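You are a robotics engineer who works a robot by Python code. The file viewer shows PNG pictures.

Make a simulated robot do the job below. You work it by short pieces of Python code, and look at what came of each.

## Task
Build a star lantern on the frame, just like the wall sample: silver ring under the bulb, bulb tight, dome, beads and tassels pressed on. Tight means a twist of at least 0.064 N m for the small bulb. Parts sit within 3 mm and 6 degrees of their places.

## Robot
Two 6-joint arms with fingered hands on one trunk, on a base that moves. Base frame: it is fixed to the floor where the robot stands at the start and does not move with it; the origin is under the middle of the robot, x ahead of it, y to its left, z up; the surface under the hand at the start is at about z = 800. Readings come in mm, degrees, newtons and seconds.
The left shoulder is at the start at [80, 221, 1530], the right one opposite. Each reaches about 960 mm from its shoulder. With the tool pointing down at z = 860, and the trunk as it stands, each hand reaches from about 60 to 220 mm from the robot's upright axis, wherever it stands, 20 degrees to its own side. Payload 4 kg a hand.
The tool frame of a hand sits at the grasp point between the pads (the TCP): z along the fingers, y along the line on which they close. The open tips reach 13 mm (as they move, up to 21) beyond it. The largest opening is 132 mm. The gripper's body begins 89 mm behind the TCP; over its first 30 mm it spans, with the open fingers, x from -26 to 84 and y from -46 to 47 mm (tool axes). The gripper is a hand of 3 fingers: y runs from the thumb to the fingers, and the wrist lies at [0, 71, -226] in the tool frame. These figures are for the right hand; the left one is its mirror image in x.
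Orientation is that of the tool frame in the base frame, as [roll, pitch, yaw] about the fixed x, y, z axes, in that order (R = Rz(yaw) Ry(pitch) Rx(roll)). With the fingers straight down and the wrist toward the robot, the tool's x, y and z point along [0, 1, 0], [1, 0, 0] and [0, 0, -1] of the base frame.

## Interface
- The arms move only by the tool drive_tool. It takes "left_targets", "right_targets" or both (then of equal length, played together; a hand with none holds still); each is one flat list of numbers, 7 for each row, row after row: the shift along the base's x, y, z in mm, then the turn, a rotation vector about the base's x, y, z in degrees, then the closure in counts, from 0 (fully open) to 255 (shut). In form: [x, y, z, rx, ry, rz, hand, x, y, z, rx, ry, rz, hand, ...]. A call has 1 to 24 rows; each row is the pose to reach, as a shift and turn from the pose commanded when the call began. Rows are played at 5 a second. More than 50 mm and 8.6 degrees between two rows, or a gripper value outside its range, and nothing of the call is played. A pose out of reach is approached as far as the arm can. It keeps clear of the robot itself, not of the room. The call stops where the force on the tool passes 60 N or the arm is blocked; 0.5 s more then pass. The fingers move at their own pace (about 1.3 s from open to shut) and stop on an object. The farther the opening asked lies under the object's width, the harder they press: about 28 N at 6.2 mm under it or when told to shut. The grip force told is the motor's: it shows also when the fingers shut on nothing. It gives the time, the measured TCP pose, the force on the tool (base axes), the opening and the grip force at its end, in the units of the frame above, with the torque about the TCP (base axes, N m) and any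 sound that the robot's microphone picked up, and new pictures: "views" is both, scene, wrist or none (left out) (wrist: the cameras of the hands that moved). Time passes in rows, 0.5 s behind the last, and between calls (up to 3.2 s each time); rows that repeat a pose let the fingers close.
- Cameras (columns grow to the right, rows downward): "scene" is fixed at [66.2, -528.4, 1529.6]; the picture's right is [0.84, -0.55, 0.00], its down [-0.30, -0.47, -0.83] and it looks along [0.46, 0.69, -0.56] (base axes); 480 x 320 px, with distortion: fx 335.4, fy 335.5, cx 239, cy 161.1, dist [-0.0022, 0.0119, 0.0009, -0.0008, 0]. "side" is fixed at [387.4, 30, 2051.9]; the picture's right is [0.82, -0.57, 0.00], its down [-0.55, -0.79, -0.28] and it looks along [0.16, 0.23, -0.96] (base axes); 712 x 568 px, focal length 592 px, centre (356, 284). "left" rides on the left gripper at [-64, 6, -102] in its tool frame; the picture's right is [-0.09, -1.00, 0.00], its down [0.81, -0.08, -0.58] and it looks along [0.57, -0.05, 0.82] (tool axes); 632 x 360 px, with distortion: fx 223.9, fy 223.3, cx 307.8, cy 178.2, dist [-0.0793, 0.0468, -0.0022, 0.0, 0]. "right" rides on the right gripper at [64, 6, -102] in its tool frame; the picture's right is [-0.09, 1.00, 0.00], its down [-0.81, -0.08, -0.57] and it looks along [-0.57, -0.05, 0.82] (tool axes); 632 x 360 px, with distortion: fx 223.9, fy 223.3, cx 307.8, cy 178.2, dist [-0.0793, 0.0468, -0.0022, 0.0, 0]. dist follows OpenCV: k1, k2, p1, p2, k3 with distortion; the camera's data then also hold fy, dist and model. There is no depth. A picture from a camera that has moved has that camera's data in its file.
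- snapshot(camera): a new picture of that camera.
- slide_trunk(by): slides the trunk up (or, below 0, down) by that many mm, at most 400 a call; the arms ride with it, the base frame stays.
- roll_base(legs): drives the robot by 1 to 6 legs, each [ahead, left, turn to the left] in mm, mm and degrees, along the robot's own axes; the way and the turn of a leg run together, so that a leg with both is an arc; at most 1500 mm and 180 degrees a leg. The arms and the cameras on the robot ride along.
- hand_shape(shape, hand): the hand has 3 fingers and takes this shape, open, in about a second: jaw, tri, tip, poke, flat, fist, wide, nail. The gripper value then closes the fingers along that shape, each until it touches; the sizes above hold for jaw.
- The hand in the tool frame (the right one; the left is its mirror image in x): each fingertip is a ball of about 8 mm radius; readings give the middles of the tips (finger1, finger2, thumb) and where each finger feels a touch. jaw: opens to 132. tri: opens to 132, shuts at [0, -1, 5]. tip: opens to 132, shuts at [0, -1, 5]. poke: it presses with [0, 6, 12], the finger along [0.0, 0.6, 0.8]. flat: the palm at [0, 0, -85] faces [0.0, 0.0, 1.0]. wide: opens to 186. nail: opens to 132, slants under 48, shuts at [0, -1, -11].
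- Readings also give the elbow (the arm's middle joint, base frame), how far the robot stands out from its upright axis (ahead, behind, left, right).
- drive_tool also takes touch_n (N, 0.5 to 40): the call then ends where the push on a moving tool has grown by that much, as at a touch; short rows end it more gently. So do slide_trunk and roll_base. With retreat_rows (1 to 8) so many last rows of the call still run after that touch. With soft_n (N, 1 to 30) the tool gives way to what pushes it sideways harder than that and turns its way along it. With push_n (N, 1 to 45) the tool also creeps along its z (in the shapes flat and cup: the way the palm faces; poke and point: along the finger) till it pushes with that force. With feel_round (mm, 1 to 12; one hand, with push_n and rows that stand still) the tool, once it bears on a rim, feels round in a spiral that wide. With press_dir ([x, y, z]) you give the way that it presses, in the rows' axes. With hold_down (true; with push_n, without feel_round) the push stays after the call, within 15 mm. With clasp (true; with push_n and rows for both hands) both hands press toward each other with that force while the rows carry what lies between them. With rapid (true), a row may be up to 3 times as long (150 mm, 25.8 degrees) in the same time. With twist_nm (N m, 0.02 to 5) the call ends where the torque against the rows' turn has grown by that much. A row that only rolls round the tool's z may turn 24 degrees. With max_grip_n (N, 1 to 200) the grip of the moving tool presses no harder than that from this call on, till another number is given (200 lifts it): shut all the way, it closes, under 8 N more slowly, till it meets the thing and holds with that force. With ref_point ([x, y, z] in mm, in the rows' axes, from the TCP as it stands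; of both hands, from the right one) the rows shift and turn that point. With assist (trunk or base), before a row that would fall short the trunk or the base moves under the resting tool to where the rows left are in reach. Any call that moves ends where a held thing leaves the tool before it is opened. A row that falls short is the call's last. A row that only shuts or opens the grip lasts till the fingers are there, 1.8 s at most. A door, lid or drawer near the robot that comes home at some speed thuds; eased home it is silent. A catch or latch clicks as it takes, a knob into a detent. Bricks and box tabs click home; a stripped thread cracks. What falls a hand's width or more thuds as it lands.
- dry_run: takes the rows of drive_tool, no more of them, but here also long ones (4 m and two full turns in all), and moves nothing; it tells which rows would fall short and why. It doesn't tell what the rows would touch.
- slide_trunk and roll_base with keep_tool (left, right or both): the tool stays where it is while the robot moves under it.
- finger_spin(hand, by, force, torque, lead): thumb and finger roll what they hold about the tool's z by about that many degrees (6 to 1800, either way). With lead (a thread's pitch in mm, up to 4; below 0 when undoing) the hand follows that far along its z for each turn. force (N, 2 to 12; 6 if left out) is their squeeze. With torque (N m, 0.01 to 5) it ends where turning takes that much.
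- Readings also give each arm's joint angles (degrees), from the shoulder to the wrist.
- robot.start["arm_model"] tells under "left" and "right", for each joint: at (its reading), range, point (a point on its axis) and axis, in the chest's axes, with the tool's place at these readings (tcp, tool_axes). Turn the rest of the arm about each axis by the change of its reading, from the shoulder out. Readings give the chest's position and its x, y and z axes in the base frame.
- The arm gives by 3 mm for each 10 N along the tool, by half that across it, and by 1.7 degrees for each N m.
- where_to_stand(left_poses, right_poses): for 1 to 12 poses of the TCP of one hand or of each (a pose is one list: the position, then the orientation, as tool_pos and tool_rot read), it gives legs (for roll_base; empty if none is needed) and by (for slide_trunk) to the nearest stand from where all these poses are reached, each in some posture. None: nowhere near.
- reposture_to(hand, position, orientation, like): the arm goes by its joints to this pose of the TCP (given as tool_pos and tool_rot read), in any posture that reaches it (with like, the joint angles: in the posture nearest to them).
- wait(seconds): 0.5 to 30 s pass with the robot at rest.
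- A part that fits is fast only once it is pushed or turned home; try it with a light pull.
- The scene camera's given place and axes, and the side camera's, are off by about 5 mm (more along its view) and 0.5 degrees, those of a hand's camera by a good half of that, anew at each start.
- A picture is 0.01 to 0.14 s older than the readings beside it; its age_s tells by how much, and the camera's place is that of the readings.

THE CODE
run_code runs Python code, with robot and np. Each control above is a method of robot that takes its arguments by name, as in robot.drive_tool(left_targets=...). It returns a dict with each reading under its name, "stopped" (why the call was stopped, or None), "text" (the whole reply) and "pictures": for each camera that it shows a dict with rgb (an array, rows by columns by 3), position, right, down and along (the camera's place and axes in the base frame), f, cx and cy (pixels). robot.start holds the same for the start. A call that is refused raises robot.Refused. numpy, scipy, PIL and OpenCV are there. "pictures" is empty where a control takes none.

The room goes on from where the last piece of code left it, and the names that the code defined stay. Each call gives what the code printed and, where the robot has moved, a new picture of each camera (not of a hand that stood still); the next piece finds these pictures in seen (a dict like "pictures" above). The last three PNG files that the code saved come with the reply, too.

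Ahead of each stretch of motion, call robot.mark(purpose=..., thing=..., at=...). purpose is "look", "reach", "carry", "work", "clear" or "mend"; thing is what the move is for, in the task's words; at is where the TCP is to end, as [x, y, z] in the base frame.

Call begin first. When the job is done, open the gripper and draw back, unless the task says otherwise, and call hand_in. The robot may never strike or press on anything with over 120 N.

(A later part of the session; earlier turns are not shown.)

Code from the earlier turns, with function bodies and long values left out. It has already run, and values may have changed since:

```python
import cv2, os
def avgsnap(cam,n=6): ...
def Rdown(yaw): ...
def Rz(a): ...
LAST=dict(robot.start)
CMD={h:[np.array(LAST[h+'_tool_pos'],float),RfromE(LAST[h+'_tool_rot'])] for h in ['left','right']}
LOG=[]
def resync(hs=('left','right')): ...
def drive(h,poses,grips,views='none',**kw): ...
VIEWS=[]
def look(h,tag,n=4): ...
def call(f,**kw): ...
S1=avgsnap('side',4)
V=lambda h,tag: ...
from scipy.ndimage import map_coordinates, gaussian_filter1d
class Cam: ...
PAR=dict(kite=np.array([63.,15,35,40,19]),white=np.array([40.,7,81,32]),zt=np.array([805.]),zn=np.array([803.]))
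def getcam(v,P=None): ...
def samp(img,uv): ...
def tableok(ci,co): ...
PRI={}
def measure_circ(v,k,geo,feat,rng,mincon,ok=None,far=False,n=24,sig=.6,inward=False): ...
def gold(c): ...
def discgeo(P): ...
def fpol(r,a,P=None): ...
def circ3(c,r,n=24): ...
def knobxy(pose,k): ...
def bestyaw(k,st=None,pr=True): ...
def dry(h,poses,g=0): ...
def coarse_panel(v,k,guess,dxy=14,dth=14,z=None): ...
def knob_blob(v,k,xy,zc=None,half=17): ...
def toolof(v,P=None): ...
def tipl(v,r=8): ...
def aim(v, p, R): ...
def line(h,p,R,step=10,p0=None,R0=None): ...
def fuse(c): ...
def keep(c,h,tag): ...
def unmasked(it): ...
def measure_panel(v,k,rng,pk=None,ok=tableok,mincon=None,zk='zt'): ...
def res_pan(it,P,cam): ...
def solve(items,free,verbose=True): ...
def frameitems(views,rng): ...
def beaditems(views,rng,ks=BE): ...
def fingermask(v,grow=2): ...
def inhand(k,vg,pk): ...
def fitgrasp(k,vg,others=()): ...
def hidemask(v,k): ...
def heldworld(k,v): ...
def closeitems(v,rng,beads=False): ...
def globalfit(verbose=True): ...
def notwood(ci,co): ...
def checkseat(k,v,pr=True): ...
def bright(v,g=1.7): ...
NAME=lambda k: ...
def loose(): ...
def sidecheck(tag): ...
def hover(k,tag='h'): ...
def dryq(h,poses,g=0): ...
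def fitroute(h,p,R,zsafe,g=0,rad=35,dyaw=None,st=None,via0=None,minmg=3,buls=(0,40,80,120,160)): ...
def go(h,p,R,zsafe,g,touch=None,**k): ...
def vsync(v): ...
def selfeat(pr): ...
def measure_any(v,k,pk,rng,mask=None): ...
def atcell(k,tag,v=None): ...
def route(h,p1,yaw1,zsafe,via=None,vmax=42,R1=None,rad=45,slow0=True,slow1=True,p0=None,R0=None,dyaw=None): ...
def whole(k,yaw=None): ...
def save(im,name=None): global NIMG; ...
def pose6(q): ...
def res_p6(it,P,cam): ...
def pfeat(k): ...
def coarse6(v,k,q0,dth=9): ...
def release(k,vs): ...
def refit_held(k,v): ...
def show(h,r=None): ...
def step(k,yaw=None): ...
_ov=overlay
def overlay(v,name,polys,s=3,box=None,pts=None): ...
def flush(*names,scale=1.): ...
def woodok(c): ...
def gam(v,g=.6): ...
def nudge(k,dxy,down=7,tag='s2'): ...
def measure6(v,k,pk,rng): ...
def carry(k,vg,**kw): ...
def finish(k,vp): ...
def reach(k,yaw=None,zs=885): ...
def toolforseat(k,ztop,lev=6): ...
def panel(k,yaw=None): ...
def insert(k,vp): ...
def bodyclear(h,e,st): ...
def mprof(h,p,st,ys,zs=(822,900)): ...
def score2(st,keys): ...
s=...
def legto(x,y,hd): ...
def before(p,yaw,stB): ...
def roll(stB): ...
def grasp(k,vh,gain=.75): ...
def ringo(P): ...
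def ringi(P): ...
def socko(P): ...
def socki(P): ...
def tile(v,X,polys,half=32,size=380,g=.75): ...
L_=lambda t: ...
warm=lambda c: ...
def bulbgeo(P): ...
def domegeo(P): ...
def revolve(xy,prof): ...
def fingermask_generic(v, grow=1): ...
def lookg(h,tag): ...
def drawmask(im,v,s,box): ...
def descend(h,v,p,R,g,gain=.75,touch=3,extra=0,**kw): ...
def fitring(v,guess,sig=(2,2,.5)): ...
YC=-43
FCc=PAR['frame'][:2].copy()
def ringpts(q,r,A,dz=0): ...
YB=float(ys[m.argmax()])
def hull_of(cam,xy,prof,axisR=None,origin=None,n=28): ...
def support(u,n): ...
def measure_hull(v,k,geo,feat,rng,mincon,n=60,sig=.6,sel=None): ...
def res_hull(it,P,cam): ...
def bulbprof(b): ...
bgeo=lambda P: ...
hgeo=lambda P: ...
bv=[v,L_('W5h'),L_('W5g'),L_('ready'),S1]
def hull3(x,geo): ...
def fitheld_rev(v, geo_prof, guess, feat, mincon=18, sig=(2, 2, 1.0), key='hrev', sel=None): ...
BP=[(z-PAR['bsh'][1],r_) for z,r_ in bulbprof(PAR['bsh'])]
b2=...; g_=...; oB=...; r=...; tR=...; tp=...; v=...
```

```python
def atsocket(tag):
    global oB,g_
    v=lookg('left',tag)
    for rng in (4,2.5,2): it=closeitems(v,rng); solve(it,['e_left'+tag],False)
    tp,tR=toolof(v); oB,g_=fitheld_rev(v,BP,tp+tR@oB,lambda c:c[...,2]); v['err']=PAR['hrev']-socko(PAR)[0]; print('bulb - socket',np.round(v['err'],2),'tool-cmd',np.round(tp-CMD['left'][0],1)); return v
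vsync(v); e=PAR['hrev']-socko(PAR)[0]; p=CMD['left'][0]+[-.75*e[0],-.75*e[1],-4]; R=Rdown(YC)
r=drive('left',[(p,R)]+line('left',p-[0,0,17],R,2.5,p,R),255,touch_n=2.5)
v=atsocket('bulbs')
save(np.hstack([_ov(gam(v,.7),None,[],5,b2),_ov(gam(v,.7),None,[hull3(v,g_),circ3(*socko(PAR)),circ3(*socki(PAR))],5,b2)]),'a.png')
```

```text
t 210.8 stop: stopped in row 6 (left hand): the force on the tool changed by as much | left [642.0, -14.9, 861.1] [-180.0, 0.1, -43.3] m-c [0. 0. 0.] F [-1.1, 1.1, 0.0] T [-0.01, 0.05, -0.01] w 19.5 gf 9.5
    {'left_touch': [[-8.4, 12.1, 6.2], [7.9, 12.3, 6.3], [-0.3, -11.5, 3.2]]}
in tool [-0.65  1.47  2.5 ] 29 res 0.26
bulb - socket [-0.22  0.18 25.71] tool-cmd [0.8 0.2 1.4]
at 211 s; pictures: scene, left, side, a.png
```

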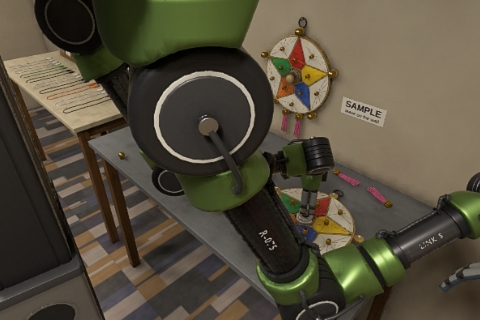

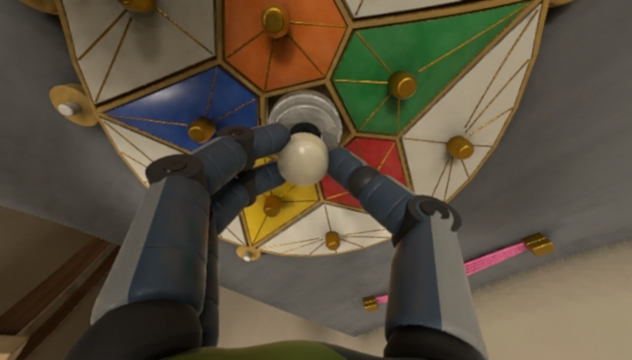

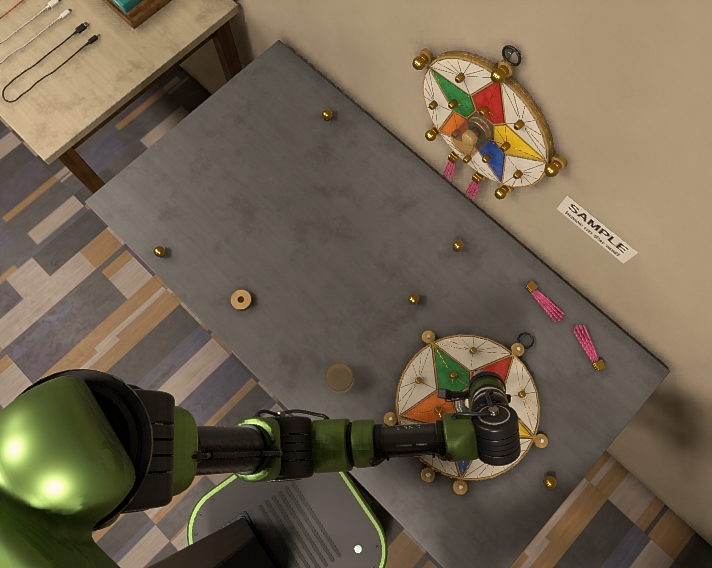

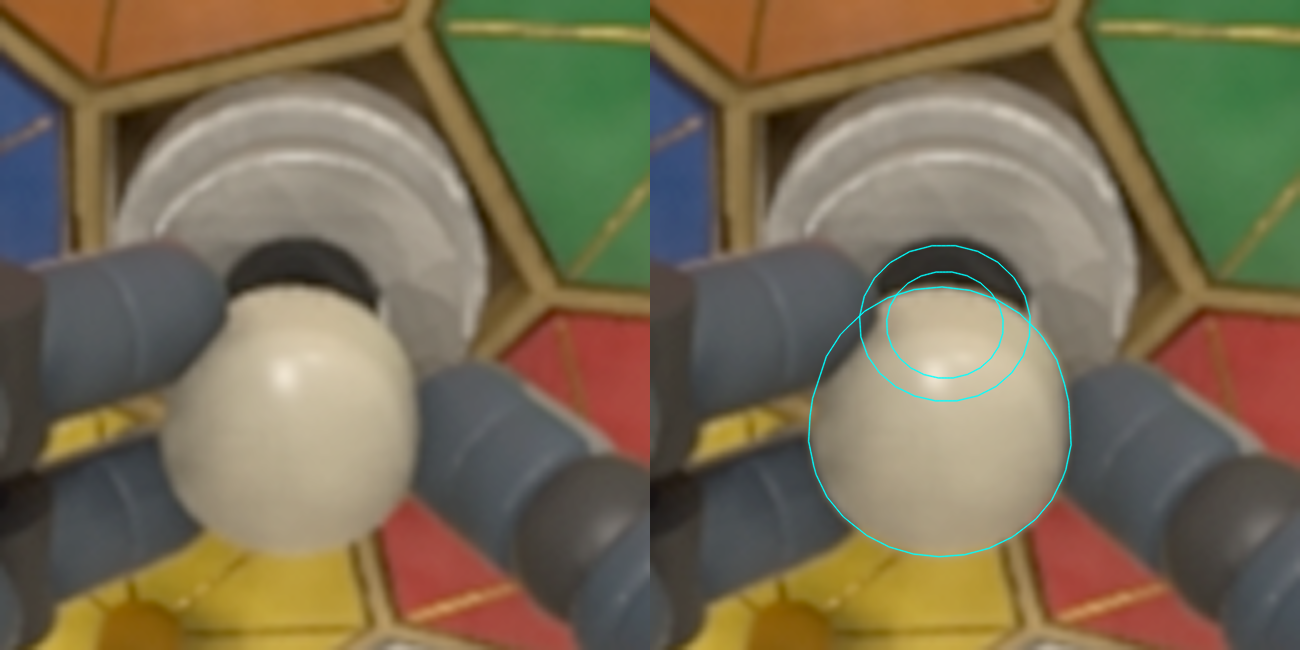

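```python
import inspect
print(LAST['text'])
print(BP, oB, PAR['hrev'], socko(PAR))
v=atsocket('bu9')
im=cv2.resize(gam(v,.75)['rgb'],None,fx=2,fy=2,interpolation=cv2.INTER_CUBIC); save(im,'a.png')
print([k for k in VIEWS.keys()] if hasattr(VIEWS,'keys') else [(w['h'],w['tag']) for w in VIEWS])
```

```text
t: 210.8
left_tool_pos: [642.0, -14.9, 861.1]
left_tool_rot: [-180.0, 0.1, -43.3]
left_wrist_force: [-1.1, 1.1, 0.0]
left_ft_torque: [-0.01, 0.05, -0.01]
left_grip_width: 19.5
left_grasp_force: 9.5
left_shape: tip
left_fingertips: [[-12.5, 16.4, 5.1], [11.6, 16.6, 4.6], [-0.4, -18.7, 4.0]]
left_touch: [[-8.4, 12.1, 6.2], [7.9, 12.3, 6.3], [-0.3, -11.5, 3.2]]
left_joint angles: [-31.8, 14.9, 0.0, 86.6, -39.0, -91.2, -106.5]
left_elbow: [298.4, 110.7, 1059.5]
right_tool_pos: [631.1, -485.7, 970.3]
right_tool_rot: [179.9, -0.3, -179.7]
right_wrist_force: [0.0, 0.1, 1.1]
right_ft_torque: [-0.02, -0.01, 0.03]
right_grip_width: 131.6
right_grasp_force: 0.0
right_shape: jaw
right_fingertips: [[11.2, 74.4, 5.0], [-11.5, 74.9, 4.7], [0.0, -75.3, 3.5]]
right_joint angles: [19.8, 17.5, 0.0, 101.5, -38.0, -100.7, -123.2]
right_elbow: [330.3, -310.1, 1066.1]
left joints allow a turn about the tool's z of: [60.0, -40.0]
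trunk travel left (down, up): [-663.0, 177.0]
robot x, y, heading: [106.9, -45.7, 0.4]
stands out: [587.0, 290.0, 318.0, 537.0]
chest position: [109.4, -42.1, 1410.3]
chest axes: [[0.9999, 0.01, -0.0025], [-0.01, 0.9999, 0.0009], [0.0025, -0.0008, 1.0]]
stopped in row 6 (left hand): the force on the tool changed by as much as was asked; the commanded pose now lies on the row's line, as far along as the tool got
[(np.float64(0.0), np.float64(14.142763157432308)), (np.float64(3.7620072964365363), np.float64(13.977372824825947)), (np.float64(5.661762085181408), np.float64(13.47991431657586)), (np.float64(7.098735628136183), np.float64(12.645585401812749)), (np.float64(8.217386333367813), np.float64(11.462621614447343)), (np.float64(9.066176312328025), np.float64(9.903551281617743)), (np.float64(9.664816802908717), np.float64(7.9008324620575925)), (np.float64(10.021748943402713), np.float64(5.253132588512483)), (np.float64(10.140418389105548), np.float64(0.010000002057216465)), (np.float64(-4.183323014112602), np.float64(13.977372824825947)), (np.float64(-6.295835644392355), np.float64(13.47991431657586)), (np.float64(-7.893739109015428), np.float64(12.645585401812749)), (np.float64(-9.137670040351395), np.float64(11.462621614447343)), (np.float64(-10.08151793147465), np.float64(9.903551281617743)), (np.float64(-10.74720152645284), np.float64(7.9008324620575925)), (np.float64(-11.144107305774128), np.float64(5.253132588512483)), (np.float64(-11.276066811474948), np.float64(0.010000002057216465))] [-0.64994047  1.46936645  2.49905155] [641.28302621 -15.37234276 859.96561046] (array([641.49887462, -15.54742702, 834.25622443]), np.float64(10.976161104932242))
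in tool [-0.58  1.41  2.61] 30 res 0.37
bulb - socket [-0.12  0.17 25.59] tool-cmd [0.8 0.1 1.4]
[('left', 'start'), ('right', 'start'), ('left', 'ready'), ('right', 'ready'), ('left', 'rolled'), ('right', 'rolled'), ('left', 'slid'), ('right', 'slid'), ('left', 'W4h'), ('left', 'W4h2'), ('left', 'W4g'), ('left', 'W4g2'), ('left', 'W4p'), ('left', 'W4s'), ('left', 'W4r'), ('left', 'yellowh'), ('left', 'yellowg'), ('left', 'yellowp'), ('left', 'yellows'), ('left', 'yellowr'), ('left', 'blueh'), ('left', 'blueg'), ('left', 'bluep'), ('left', 'blues'), ('left', 'bluer'), ('left', 'W3h'), ('left', 'W3g'), ('left', 'W3p'), ('left', 'W3s'), ('left', 'W3p2'), ('left', 'W3s'), ('left', 'W3r'), ('left', 'W1h'), ('left', 'W1g'), ('left', 'W1p'), ('left', 'W1s'), ('left', 'W1r'), ('left', 'redh'), ('left', 'redg'), ('left', 'redp'), ('left', 'reds'), ('left', 'reds2'), ('left', 'redr'), ('left', 'orangeh'), ('left', 'orangeg'), ('left', 'orangep'), ('left', 'oranges'), ('left', 'oranger'), ('left', 'greenh'), ('left', 'greeng'), ('left', 'greenp'), ('left', 'greens'), ('left', 'greens2'), ('left', 'greenr'), ('left', 'W2h'), ('left', 'W2g'), ('left', 'W2p'), ('left', 'W2s'), ('left', 'W2r'), ('left', 'W5h'), ('left', 'W5g'), ('left', 'W5p'), ('left', 'W5s'), ('left', 'W5r'), ('left', 'ringh'), ('left', 'ringd'), ('left', 'ringg'), ('left', 'ringp'), ('left', 'rings'), ('left', 'ringr'), ('left', 'bulbh'), ('left', 'bulbd'), ('left', 'bulbg'), ('left', 'bulbp'), ('left', 'bulbs'), ('left', 'bu9')]
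at 211 s; pictures: a.png
```

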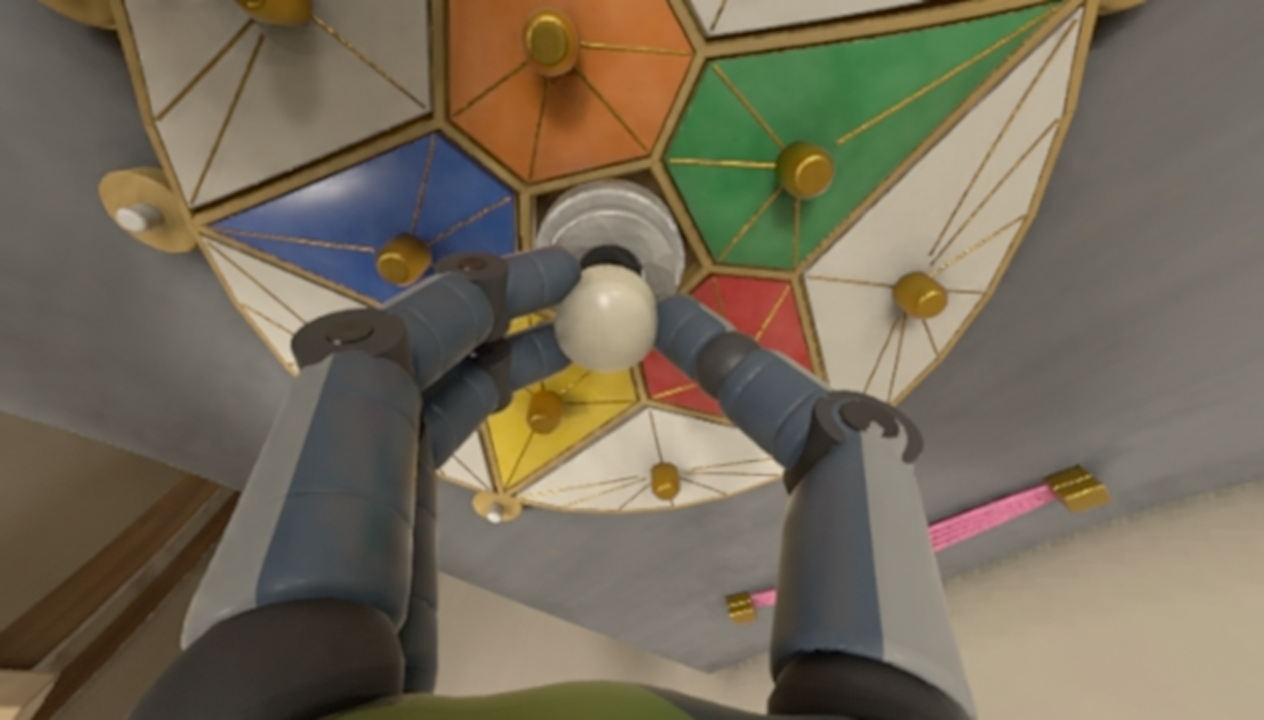

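```python
vr=look('right','bu9',6); sc=avgsnap('scene',4); sc['h']='scene'; sc['tag']='sc'; sd=sidecheck('sd')
X=np.array([641.5,-15.5,845])
ims=[tile(w,X,[],half=60,size=500) for w in (vr,sc,sd)]
save(np.hstack(ims),'a.png')
Xb=np.array([376,442,830.])
ims=[]
for t in ('rolled','slid','bulbh','bulbd','bulbg'):
    try: ims.append(tile(V('left',t),Xb,[],half=45,size=380))
    except Exception as e: print(t,e)
save(np.hstack(ims),'b.png')
print(PAR.keys())
```

```text
dict_keys(['kite', 'white', 'zt', 'zn', 'cam_left', 'cam_right', 'cam_side', 'cam_scene', 'red', 'yellow', 'blue', 'orange', 'green', 'W1', 'W2', 'W3', 'W4', 'W5', 'frame', 'fgeo', 'zr', 'e_leftstart', 'e_leftready', 'e_leftrolled', 'e_leftslid', 'b1', 'b2', 'b3', 'b4', 'b5', 'bead', 'disc', 'lug', 'e_rightstart', 'e_rightready', 'e_rightrolled', 'e_rightslid', 'e_leftW4h', 'e_leftW4h2', 'al', 'W4old', 'W4g2', 'e_leftW4g', 'e_leftW4g2', 'W4g', 'e_leftW4p', 'e_leftW4s', 'e_leftW4r', 'W4s', 'e_leftyellowh', 'yellowhh', 'e_leftyellowg', 'yellowg', 'e_leftyellowp', 'yellowheld', 'e_leftyellows', 'e_leftyellowr', 'yellows', 'e_leftblueh', 'bluehh', 'e_leftblueg', 'blueg', 'e_leftbluep', 'blueheld', 'e_leftblues', 'e_leftbluer', 'blues', 'e_leftW3h', 'W3hh', 'e_leftW3g', 'W3g', 'e_leftW3p', 'W3held', 'e_leftW3s', 'e_leftW3p2', 'e_leftW3r', 'W3s', 'e_leftW1h', 'W1hh', 'e_leftW1g', 'W1g', 'e_leftW1p', 'W1held', 'e_leftW1s', 'e_leftW1r', 'W1s', 'e_leftredh', 'redhh', 'e_leftredg', 'redg', 'e_leftredp', 'redheld', 'e_leftreds', 'e_leftreds2', 'e_leftredr', 'reds', 'e_leftorangeh', 'orangehh', 'e_leftorangeg', 'orangeg', 'e_leftorangep', 'orangeheld', 'e_leftoranges', 'e_leftoranger', 'oranges', 'e_leftgreenh', 'greenhh', 'e_leftgreeng', 'greeng', 'e_leftgreenp', 'greenheld', 'e_leftgreens', 'e_leftgreens2', 'e_leftgreenr',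 'greens', 'e_leftW2h', 'W2hh', 'e_leftW2g', 'W2g', 'e_leftW2p', 'W2held', 'e_leftW2s', 'e_leftW2r', 'W2s', 'e_leftW5h', 'W5hh', 'e_leftW5g', 'W5g', 'e_leftW5p', 'W5held', 'e_leftW5s', 'e_leftW5r', 'W5s', 'ring', 'sock', 'bulb', 'dome', 'pin', 'e_leftringh', 'e_leftringd', 'ringd', 'e_leftringg', 'hring', 'e_leftringp', 'e_leftrings', 'e_leftringr', 'e_leftbulbh', 'bxy', 'bsh', 'hold', 'e_leftbulbd', 'e_leftbulbg', 'hrev', 'e_leftbulbp', 'e_leftbulbs', 'e_leftbu9', 'e_rightbu9'])
at 211 s; pictures: a.png, b.png
```

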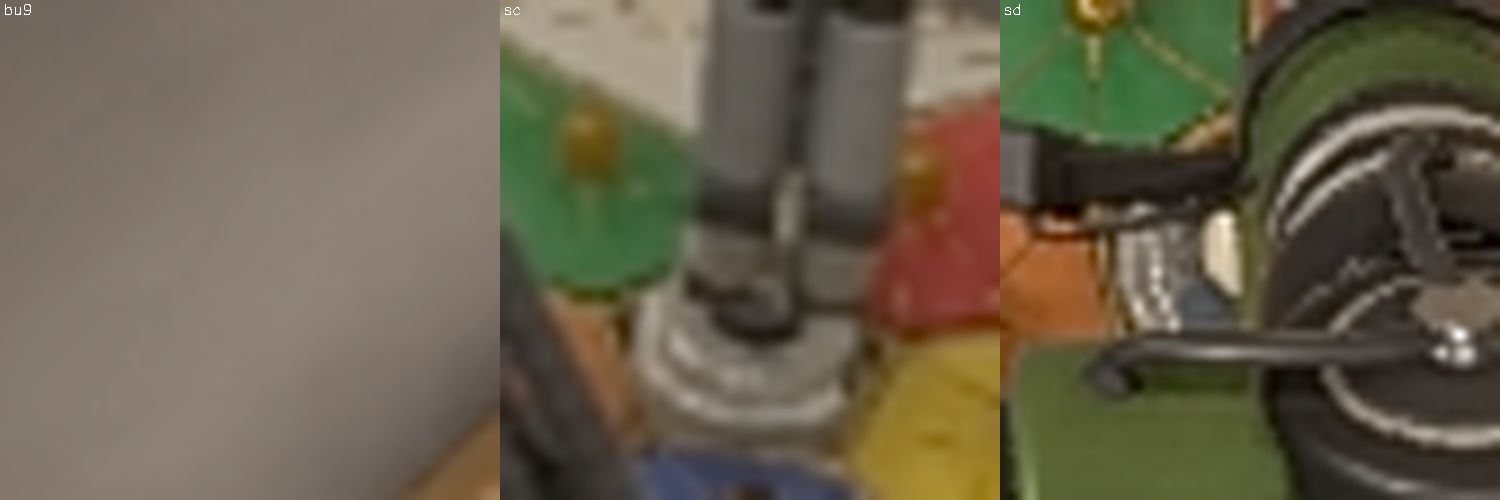

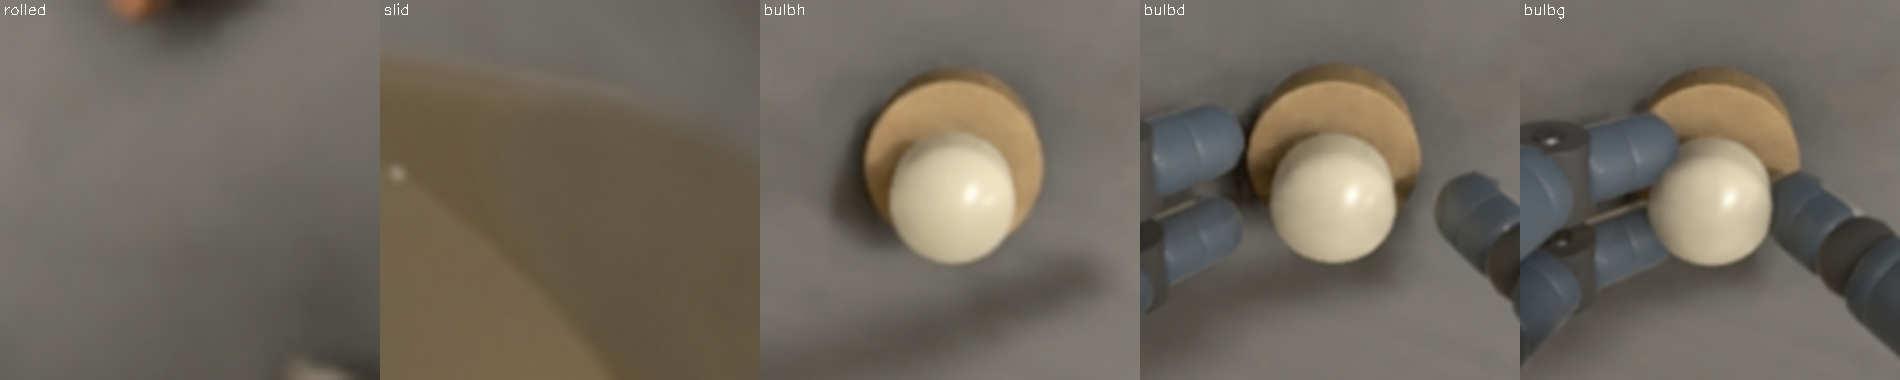

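```python
for l in LOG[-6:]:
    try: print(l.get('t'), l.get('left_tool_pos'), l.get('left_wrist_force'), l.get('left_mean force'), l.get('left_ft_torque'), l.get('stopped'))
    except Exception as e: print(l)
robot.mark(purpose='carry',thing='bulb',at=[641.8,-14.7,857])
p,R=CMD['left']
r=drive('left',[(p+[-.25,.25,0],R)]*8,255,push_n=3.5,max_grip_n=9)
print(r['text'])
v=atsocket('bu10')
```

```text
200.5 [375.4, 444.3, 879.0] [0.1, 0.2, -0.4] None [0.04, -0.01, -0.02] None
201.4 [375.6, 444.2, 879.0] [0.5, 0.7, 1.1] None [-0.01, 0.03, 0.0] None
203.6 [377.0, 443.3, 835.4] [0.6, 0.5, -0.5] None [0.05, 0.01, 0.01] None
205.2 [377.1, 443.4, 835.4] [0.3, 0.1, -0.1] [0.08, -0.04, 0.32] [-0.01, 0.01, -0.01] None
209.2 [641.9, -16.1, 873.8] [0.8, -0.9, -0.3] None [0.0, 0.01, 0.01] None
210.8 [642.0, -14.9, 861.1] [-1.1, 1.1, 0.0] None [-0.01, 0.05, -0.01] stopped in row 6 (left hand): the force on the tool changed by as much as was asked; the commanded pose now lies on the row's line, as far along as the tool got
t 212.6 stop: - | left [642.0, -14.9, 860.8] [-179.9, 0.0, -43.3] m-c [0. 0. 0.] F [-1.89, 0.33, 3.81] T [-0.01, 0.06, 0.02] w 19.5 gf 9.0
    {'left_touch': [[-7.9, 12.0, 6.3], [7.0, 12.1, 5.2], [0.1, -12.8, 3.4]]}
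t: 212.6
left_tool_pos: [642.0, -14.9, 860.8]
left_tool_rot: [-179.9, 0.0, -43.3]
left_wrist_force: [-2.2, 0.6, 3.3]
left_mean force: [-1.89, 0.33, 3.81]
left_ft_torque: [-0.01, 0.06, 0.02]
left_grip_width: 19.5
left_grasp_force: 9.0
left_shape: tip
left_fingertips: [[-12.5, 16.4, 5.1], [11.6, 16.6, 4.6], [-0.4, -18.7, 4.0]]
left_touch: [[-7.9, 12.0, 6.3], [7.0, 12.1, 5.2], [0.1, -12.8, 3.4]]
left_joint angles: [-31.8, 14.9, 0.0, 86.5, -39.1, -91.0, -106.4]
left_elbow: [298.4, 110.7, 1059.5]
right_tool_pos: [630.6, -485.7, 970.5]
right_tool_rot: [179.9, -0.2, -179.7]
right_wrist_force: [0.2, 0.4, -0.3]
right_mean force: [-0.15, 0.03, -0.05]
right_ft_torque: [0.0, -0.01, -0.01]
right_grip_width: 131.6
right_grasp_force: 0.1
right_shape: jaw
right_fingertips: [[11.2, 74.4, 5.0], [-11.5, 74.9, 4.7], [0.0, -75.3, 3.5]]
right_joint angles: [19.8, 17.5, 0.0, 101.5, -38.0, -100.7, -123.1]
right_elbow: [330.3, -310.1, 1066.1]
left joints allow a turn about the tool's z of: [60.0, -40.0]
trunk travel left (down, up): [-663.0, 177.0]
robot x, y, heading: [106.9, -45.7, 0.4]
stands out: [587.0, 290.0, 318.0, 537.0]
chest position: [109.4, -41.3, 1411.7]
chest axes: [[0.9999, 0.01, -0.0019], [-0.01, 0.9999, 0.0009], [0.0019, -0.0008, 1.0]]
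in tool [-0.57  1.4   2.39] 29 res 0.29
bulb - socket [-0.11  0.15 25.5 ] tool-cmd [0.8 0.1 1.3]
at 213 s; pictures: scene, side
```

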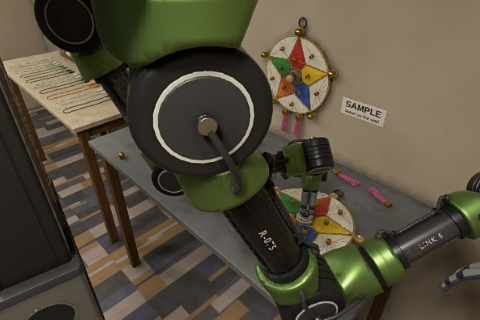

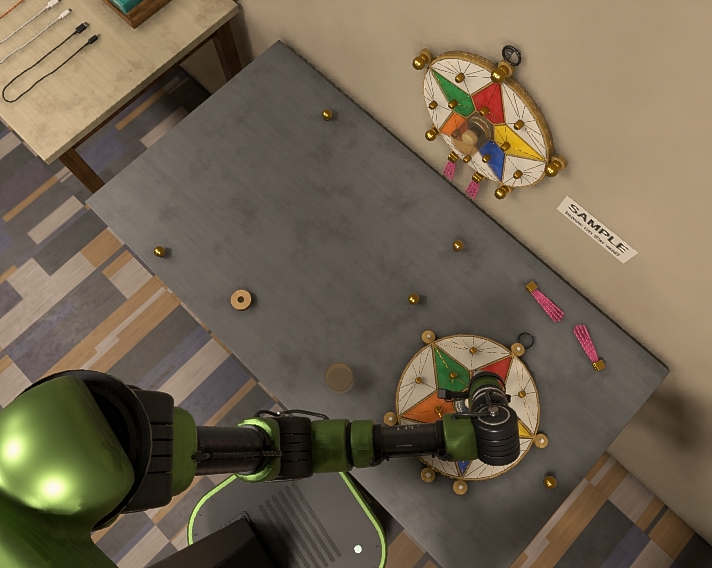

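```python
robot.mark(purpose='work',thing='bulb',at=[641.8,-14.8,858])
r=call('finger_spin',hand='left',by=360,lead=2.5,torque=0.085,force=6)
resync(['left']); show('left',r); print(r['text'])
v=atsocket('bu11')
save(tile(v,PAR['hrev'],[],half=45,size=600),'a.png')
```

```text
t 261.6 stop: - | left [641.1, -15.9, 860.1] [179.2, -0.7, -42.5] m-c [0. 0. 0.] F [0.23, -0.13, 0.12] T [-0.02, -0.01, -0.03] w 29.4 gf 0.0
    {'fingers rolled': 360.0, 'strokes': 7}
t: 261.6
left_tool_pos: [641.1, -15.9, 860.1]
left_tool_rot: [179.2, -0.7, -42.5]
left_wrist_force: [0.0, 0.5, 0.0]
left_mean force: [0.23, -0.13, 0.12]
left_ft_torque: [-0.02, -0.01, -0.03]
left_grip_width: 29.4
left_grasp_force: 0.0
left_shape: tip
left_fingertips: [[-11.5, 22.9, 4.9], [11.8, 23.0, 5.0], [0.6, -24.1, 3.8]]
left_joint angles: [-31.5, 14.7, 0.0, 86.7, -38.1, -91.1, -105.5]
left_elbow: [297.7, 112.6, 1059.1]
right_tool_pos: [630.8, -485.8, 970.3]
right_tool_rot: [179.9, -0.3, -179.7]
right_wrist_force: [-0.2, 0.1, -0.5]
right_mean force: [-0.14, 0.25, -0.15]
right_ft_torque: [0.01, 0.03, -0.02]
right_grip_width: 131.6
right_grasp_force: 0.1
right_shape: jaw
right_fingertips: [[11.2, 74.4, 5.0], [-11.5, 74.9, 4.7], [0.0, -75.3, 3.5]]
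right_joint angles: [19.8, 17.5, 0.0, 101.6, -38.0, -100.7, -123.2]
right_elbow: [331.5, -311.9, 1062.7]
trunk travel left (down, up): [-663.0, 177.0]
robot x, y, heading: [106.9, -45.7, 0.4]
stands out: [588.0, 290.0, 318.0, 537.0]
chest position: [110.1, -42.8, 1410.5]
chest axes: [[0.9999, 0.01, -0.0025], [-0.01, 0.9999, 0.001], [0.0025, -0.0009, 1.0]]
fingers rolled: 360.0
strokes: 7
in tool [-1.08 -0.42  3.44] 58 res 0.51
bulb - socket [-0.07  0.07 22.65] tool-cmd [ 0.8 -0.5  0.3]
at 262 s; pictures: scene, left, side, a.png
```

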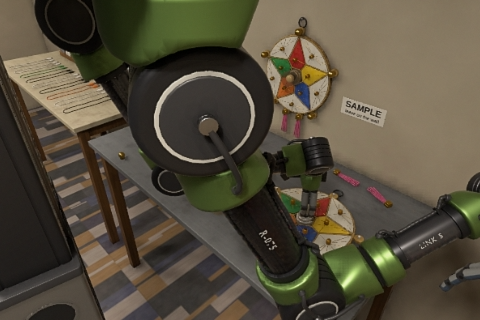

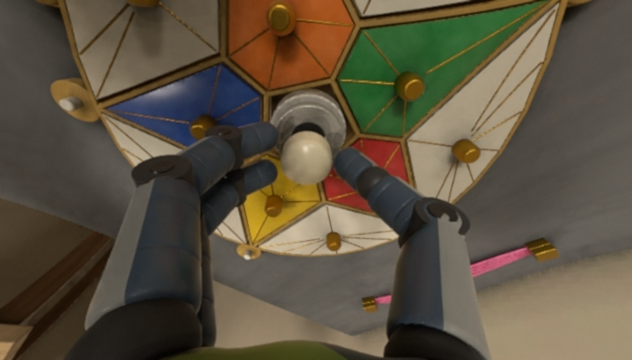

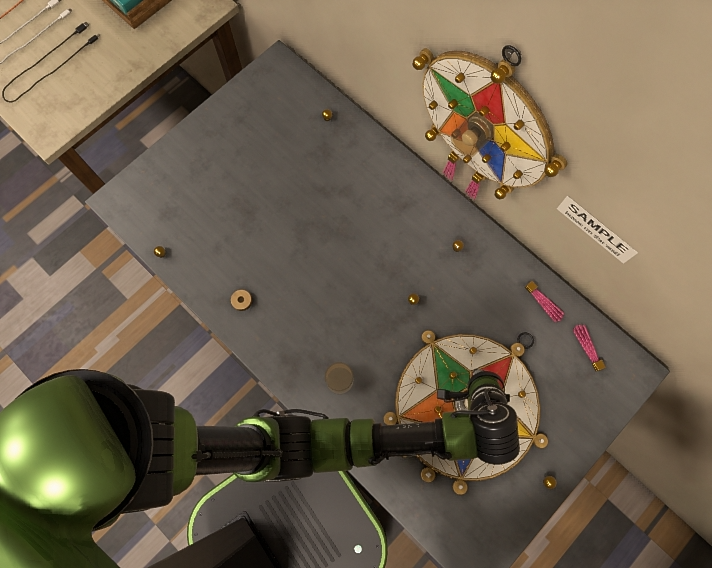

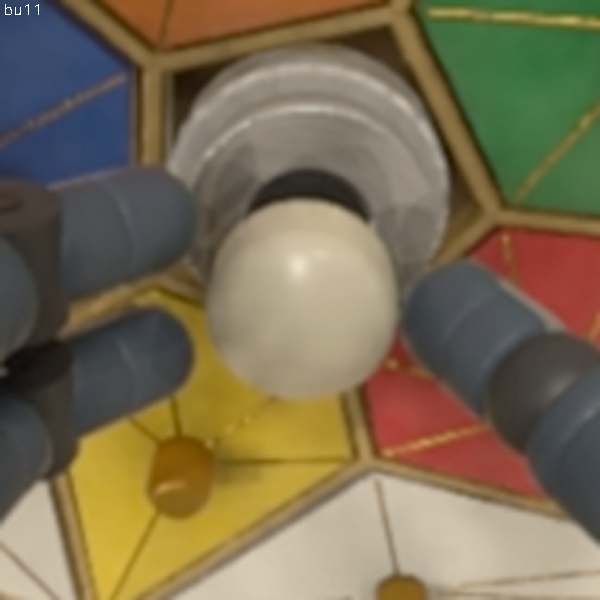

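```python
robot.mark(purpose='work',thing='bulb',at=[641.3,-15.6,853])
r=call('finger_spin',hand='left',by=1260,lead=2.8,torque=0.085,force=6)
resync(['left']); show('left',r); print(r['text'])
v=atsocket('bu12')
save(tile(v,PAR['hrev'],[],half=45,size=600),'a.png')
```

```text
t 325.6 stop: - | left [643.9, -14.8, 856.3] [179.6, -1.5, -83.1] m-c [0. 0. 0.] F [-0.02, -0.08, 0.11] T [-0.01, -0.02, 0.01] w 31.6 gf 0.1
    {'fingers rolled': 520.0, 'strokes': 9}
t: 325.6
left_tool_pos: [643.9, -14.8, 856.3]
left_tool_rot: [179.6, -1.5, -83.1]
left_wrist_force: [0.3, 0.5, 0.2]
left_mean force: [-0.02, -0.08, 0.11]
left_ft_torque: [-0.01, -0.02, 0.01]
left_grip_width: 31.6
left_grasp_force: 0.1
left_shape: tip
left_fingertips: [[-11.5, 22.9, 4.9], [11.8, 23.0, 5.0], [0.1, -25.2, 3.9]]
left_joint angles: [-27.8, 8.5, 0.0, 94.3, -21.5, -69.2, -143.7]
left_elbow: [266.7, 137.9, 1046.9]
right_tool_pos: [630.8, -485.7, 970.4]
right_tool_rot: [179.9, -0.3, -179.7]
right_wrist_force: [-0.3, 0.6, 0.7]
right_mean force: [0.12, 0.18, -0.11]
right_ft_torque: [0.0, -0.02, 0.04]
right_grip_width: 131.6
right_grasp_force: 0.1
right_shape: jaw
right_fingertips: [[11.2, 74.4, 5.0], [-11.5, 74.9, 4.7], [0.0, -75.3, 3.5]]
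right_joint angles: [19.8, 17.5, 0.0, 101.5, -38.0, -100.7, -123.2]
right_elbow: [331.5, -311.9, 1062.7]
trunk travel left (down, up): [-663.0, 177.0]
robot x, y, heading: [106.9, -45.7, 0.4]
stands out: [603.0, 290.0, 316.0, 537.0]
chest position: [110.0, -42.6, 1410.5]
chest axes: [[0.9999, 0.01, -0.0024], [-0.01, 0.9999, 0.0009], [0.0024, -0.0008, 1.0]]
fingers rolled: 520.0
strokes: 9
in tool [-0.69  0.79  3.78] 51 res 0.4
bulb - socket [ 0.43  0.7  18.95] tool-cmd [-1.1 -0.5  0.7]
at 326 s; pictures: scene, left, side, a.png
```

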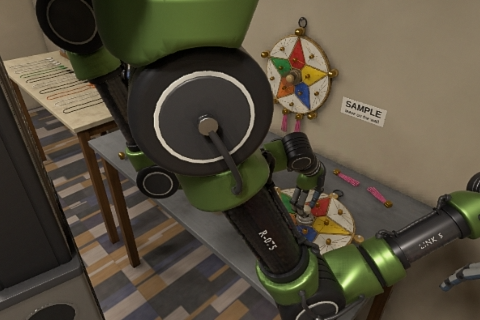

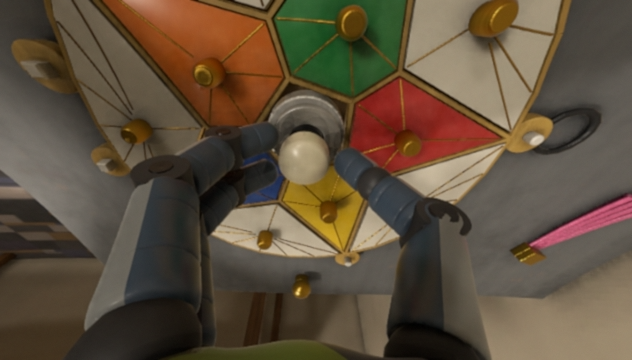

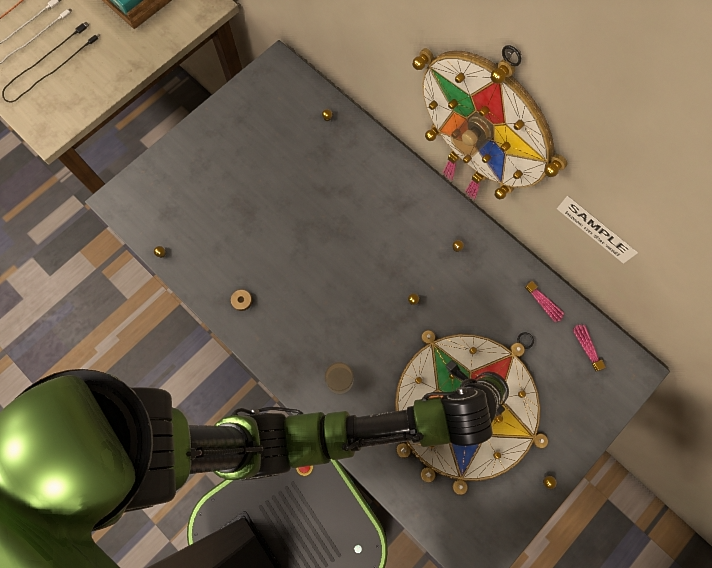

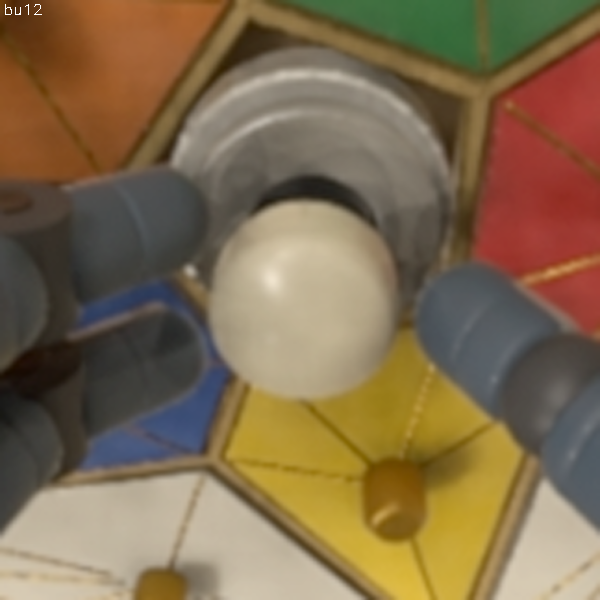

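```python
print({k:v_ for k,v_ in r.items() if k not in ('pictures','text','arm_model')})
print(repr(r['text'][:200]), repr(r['text'][-300:]))
print(fpol(0,0), PAR['sock'])
```

```text
{'stopped': None, 't': 325.6, 'left_tool_pos': [643.9, -14.8, 856.3], 'left_tool_rot': [179.6, -1.5, -83.1], 'left_wrist_force': [0.3, 0.5, 0.2], 'left_mean force': [-0.02, -0.08, 0.11], 'left_ft_torque': [-0.01, -0.02, 0.01], 'left_grip_width': 31.6, 'left_grasp_force': 0.1, 'left_shape': 'tip', 'left_fingertips': [[-11.5, 22.9, 4.9], [11.8, 23.0, 5.0], [0.1, -25.2, 3.9]], 'left_joint angles': [-27.8, 8.5, 0.0, 94.3, -21.5, -69.2, -143.7], 'left_elbow': [266.7, 137.9, 1046.9], 'right_tool_pos': [630.8, -485.7, 970.4], 'right_tool_rot': [179.9, -0.3, -179.7], 'right_wrist_force': [-0.3, 0.6, 0.7], 'right_mean force': [0.12, 0.18, -0.11], 'right_ft_torque': [0.0, -0.02, 0.04], 'right_grip_width': 131.6, 'right_grasp_force': 0.1, 'right_shape': 'jaw', 'right_fingertips': [[11.2, 74.4, 5.0], [-11.5, 74.9, 4.7], [0.0, -75.3, 3.5]], 'right_joint angles': [19.8, 17.5, 0.0, 101.5, -38.0, -100.7, -123.2], 'right_elbow': [331.5, -311.9, 1062.7], 'trunk travel left (down, up)': [-663.0, 177.0], 'robot x, y, heading': [106.9, -45.7, 0.4], 'stands out': [603.0, 290.0, 316.0, 537.0], 'chest position': [110.0, -42.6, 1410.5], 'chest axes': [[0.9999, 0.01, -0.0024], [-0.01, 0.9999, 0.0009], [0.0024, -0.0008, 1.0]], 'fingers rolled': 520.0, 'strokes': 9}
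't: 325.6\nleft_tool_pos: [643.9, -14.8, 856.3]\nleft_tool_rot: [179.6, -1.5, -83.1]\nleft_wrist_force: [0.3, 0.5, 0.2]\nleft_mean force: [-0.02, -0.08, 0.11]\nleft_ft_torque: [-0.01, -0.02, 0.01]\nleft_grip' '11.9, 1062.7]\ntrunk travel left (down, up): [-663.0, 177.0]\nrobot x, y, heading: [106.9, -45.7, 0.4]\nstands out: [603.0, 290.0, 316.0, 537.0]\nchest position: [110.0, -42.6, 1410.5]\nchest axes: [[0.9999, 0.01, -0.0024], [-0.01, 0.9999, 0.0009], [0.0024, -0.0008, 1.0]]\nfingers rolled: 520.0\nstrokes: 9'
[641.49887462 -15.54742702] [834.25622443  10.9761611    7.5       ]
at 326 s; pictures: none, as the robot has not moved
```

```python
robot.mark(purpose='work',thing='bulb',at=[641.8,-14.8,855.5])
vsync(v); cb=np.r_[FCc[:2] if 'FCc' in globals() else fpol(0,0),PAR['hrev'][2]]
R=Rdown(-40); p=cb-R@np.array([0,0.8,2.8]); print(p,CMD['left'][0])
p[:2]=CMD['left'][0][:2]+.9*(p[:2]-CMD['left'][0][:2])
r=drive('left',line('left',p,R),190)
v=atsocket('bu13')
```

```text
[642.01310471 -14.93459147 856.00661742] [642.82694142 -15.34038779 856.99084167]
t 327.8 stop: - | left [642.2, -14.9, 855.5] [-180.0, 0.1, -40.1] m-c [ 0.1  0.1 -0.5] F [0.5, -0.6, 0.4] T [0.01, 0.02, 0.0] w 33.9 gf 0.2
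in tool [ 0.34 -0.3   2.3 ] 60 res 0.37
bulb - socket [-0.    0.03 18.51] tool-cmd [-1.  -0.6 -0.9]
at 328 s; pictures: scene, left, side
```

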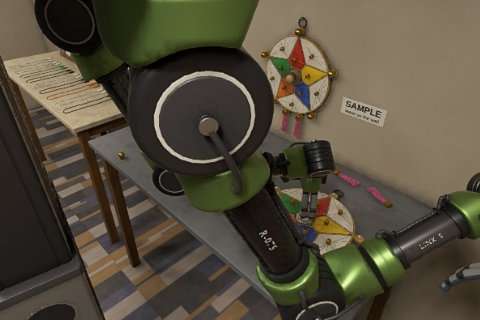

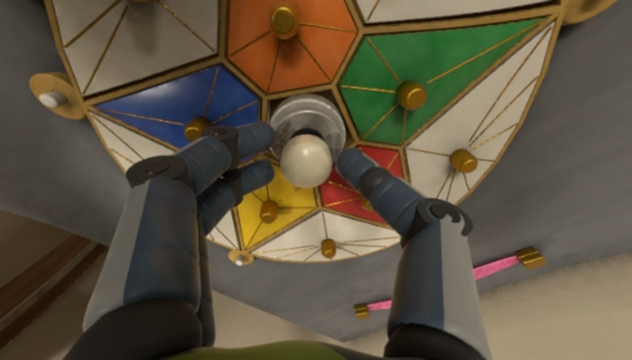

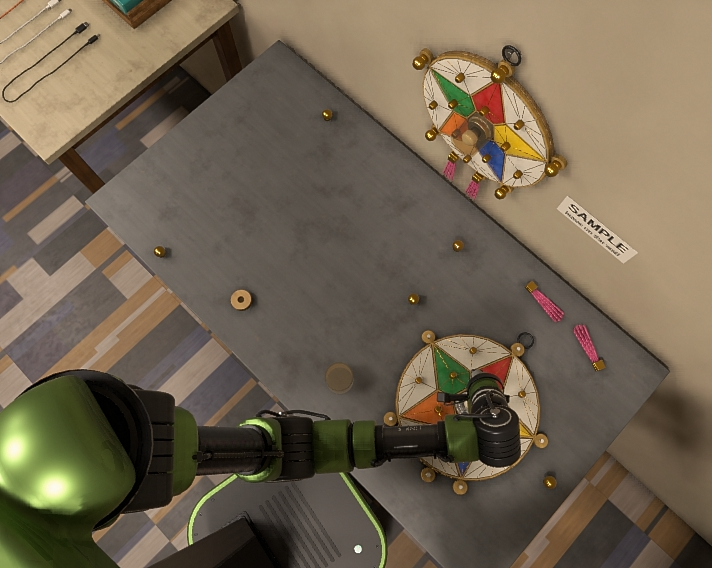

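```python
robot.mark(purpose='work',thing='bulb',at=[642,-14.9,855])
r=call('finger_spin',hand='left',by=720,lead=2.8,torque=0.085,force=6)
resync(['left']); show('left',r); print(r['stopped'])
v=atsocket('bu14')
save(tile(v,PAR['hrev'],[],half=45,size=600),'a.png')
```

```text
t 364.0 stop: the twist at the wrist rose to the torque asked for | left [642.2, -15.4, 854.4] [-179.7, 0.6, -32.1] m-c [0. 0. 0.] F [-0.23, 0.14, 0.08] T [0.01, -0.06, 0.01] w 27.9 gf 0.1
    {'fingers rolled': 226.0, 'strokes': 5}
the twist at the wrist rose to the torque asked for
in tool [-0.93 -0.04  3.31] 54 res 0.64
bulb - socket [-0.17  0.17 17.26] tool-cmd [-0.1 -0.5  0.4]
at 364 s; pictures: scene, left, side, a.png
```

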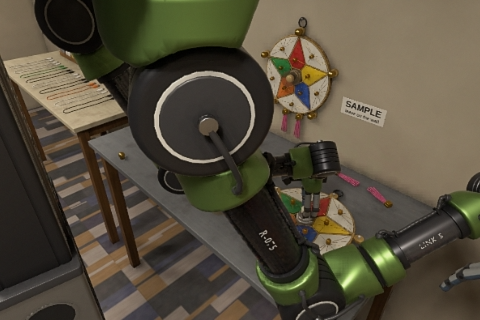

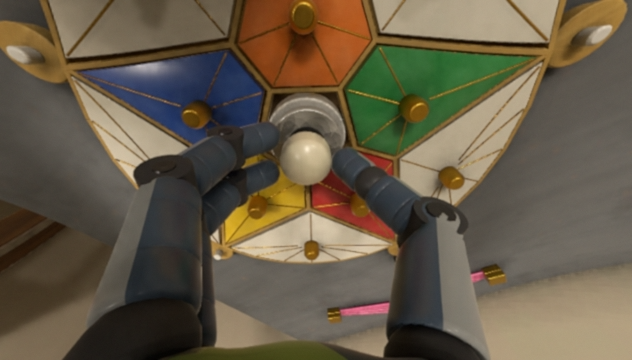

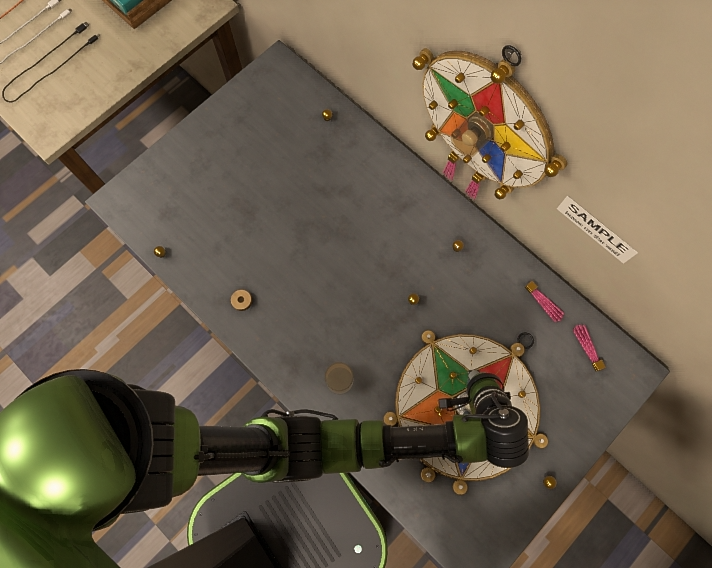

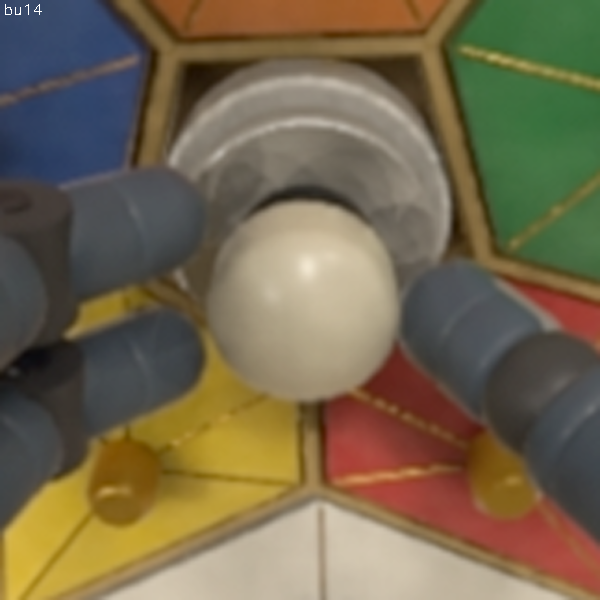

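```python
s=robot.snapshot('left'); print([k for k in s.keys()]); 
for i in range(6):
    s=robot.snapshot('left'); print(s.get('t'), s.get('left_ft_torque'), s.get('left_wrist_force'))
T=np.array([l['left_ft_torque'] for l in LOG if 'left_ft_torque' in l]); print(T.shape, np.median(T,0), 1.48*np.median(np.abs(T-np.median(T,0)),0))
T=np.array([l['right_ft_torque'] for l in LOG if 'right_ft_torque' in l]); print(T.shape, T.mean(0), T.std(0))
```

```text
Traceback (most recent call last):
  File "code87", line 1, in <module>
    s=robot.snapshot('left'); print([k for k in s.keys()]);
TypeError: Robot.__getattr__.<locals>.call() takes 0 positional arguments but 1 was given
at 364 s; pictures: none, as the robot has not moved
```

```python
s=robot.snapshot(camera='left'); print([k for k in s.keys()]); 
for i in range(4):
    s=robot.snapshot(camera='left'); print(s.get('t'), s.get('left_ft_torque'), s.get('left_wrist_force'))
T=np.array([l['left_ft_torque'] for l in LOG if 'left_ft_torque' in l]); print(T.shape, np.median(T,0), 1.48*np.median(np.abs(T-np.median(T,0)),0))
T=np.array([l['right_ft_torque'] for l in LOG if 'right_ft_torque' in l]); print(T.shape, T.mean(0), T.std(0))
```

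```text
['stopped', 'text', 'taken', 'pictures']
None None None
None None None
None None None
None None None
(92, 3) [0.    0.005 0.01 ] [0.0148 0.0222 0.0148]
(92, 3) [-0.00315217  0.00195652  0.00315217] [0.01893521 0.02044288 0.01999616]
at 364 s; pictures: none, as the robot has not moved
```

```python
robot.mark(purpose='work',thing='bulb',at=[642,-14.9,854])
vsync(v); cb=np.r_[fpol(0,0)[:2],PAR['hrev'][2]]
R0=Rdown(-32); p0=cb-R0@np.array([-.2,1.3,3.0]); print(p0,CMD['left'][0])
p0[:2]=CMD['left'][0][:2]+.75*(p0[:2]-CMD['left'][0][:2])
r=drive('left',[(p0,R0)]*4,255,max_grip_n=12)
ps=[]
for a in np.arange(1,17)*1.5:
    Ra=Rz(-a); ps.append((cb+Ra@(p0-cb),Ra@R0))
r=drive('left',ps,255,twist_nm=0.085)
Ts=[r['left_ft_torque']]
for i in range(9): r=call('wait',seconds=.5); Ts.append(r['left_ft_torque'])
Ts=np.array(Ts); print(Ts[:,2], Ts.mean(0), r['left_mean force'], r['left_tool_rot'], r.get('left_touch'))
```

```text
[642.35737928 -14.55094835 854.51719624] [642.11691069 -15.94005806 854.8150753 ]
t 365.4 stop: - | left [643.8, -15.7, 854.0] [179.8, -0.3, -32.1] m-c [ 1.5 -0.8 -0.5] F [0.48, 0.01, 1.27] T [0.03, 0.01, 0.03] w 18.4 gf 9.7
    {'left_touch': [[-8.4, 12.4, 6.4], [8.3, 11.1, 5.8], [0.0, -13.1, 5.0]]}
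t 366.7 stop: stopped in row 4 (left hand): the torque grew by the amount asked; the | left [643.8, -15.5, 853.8] [179.7, 0.0, -35.4] m-c [0. 0. 0.] F [0.2, 0.4, 0.0] T [0.0, 0.04, 0.09] w 19.5 gf 11.7
    {'left_touch': [[-8.1, 11.5, 6.7], [8.9, 12.5, 5.1], [0.3, -11.9, 3.6]]}
[0.09 0.07 0.07 0.04 0.05 0.03 0.07 0.07 0.04 0.08] [-0.021  0.01   0.061] [0.73, 0.39, -0.02] [179.7, 0.0, -35.4] [[-8.0, 11.7, 6.2], [8.5, 11.1, 5.5], [0.6, -11.8, 4.4]]
at 371 s; pictures: scene, left, side
```

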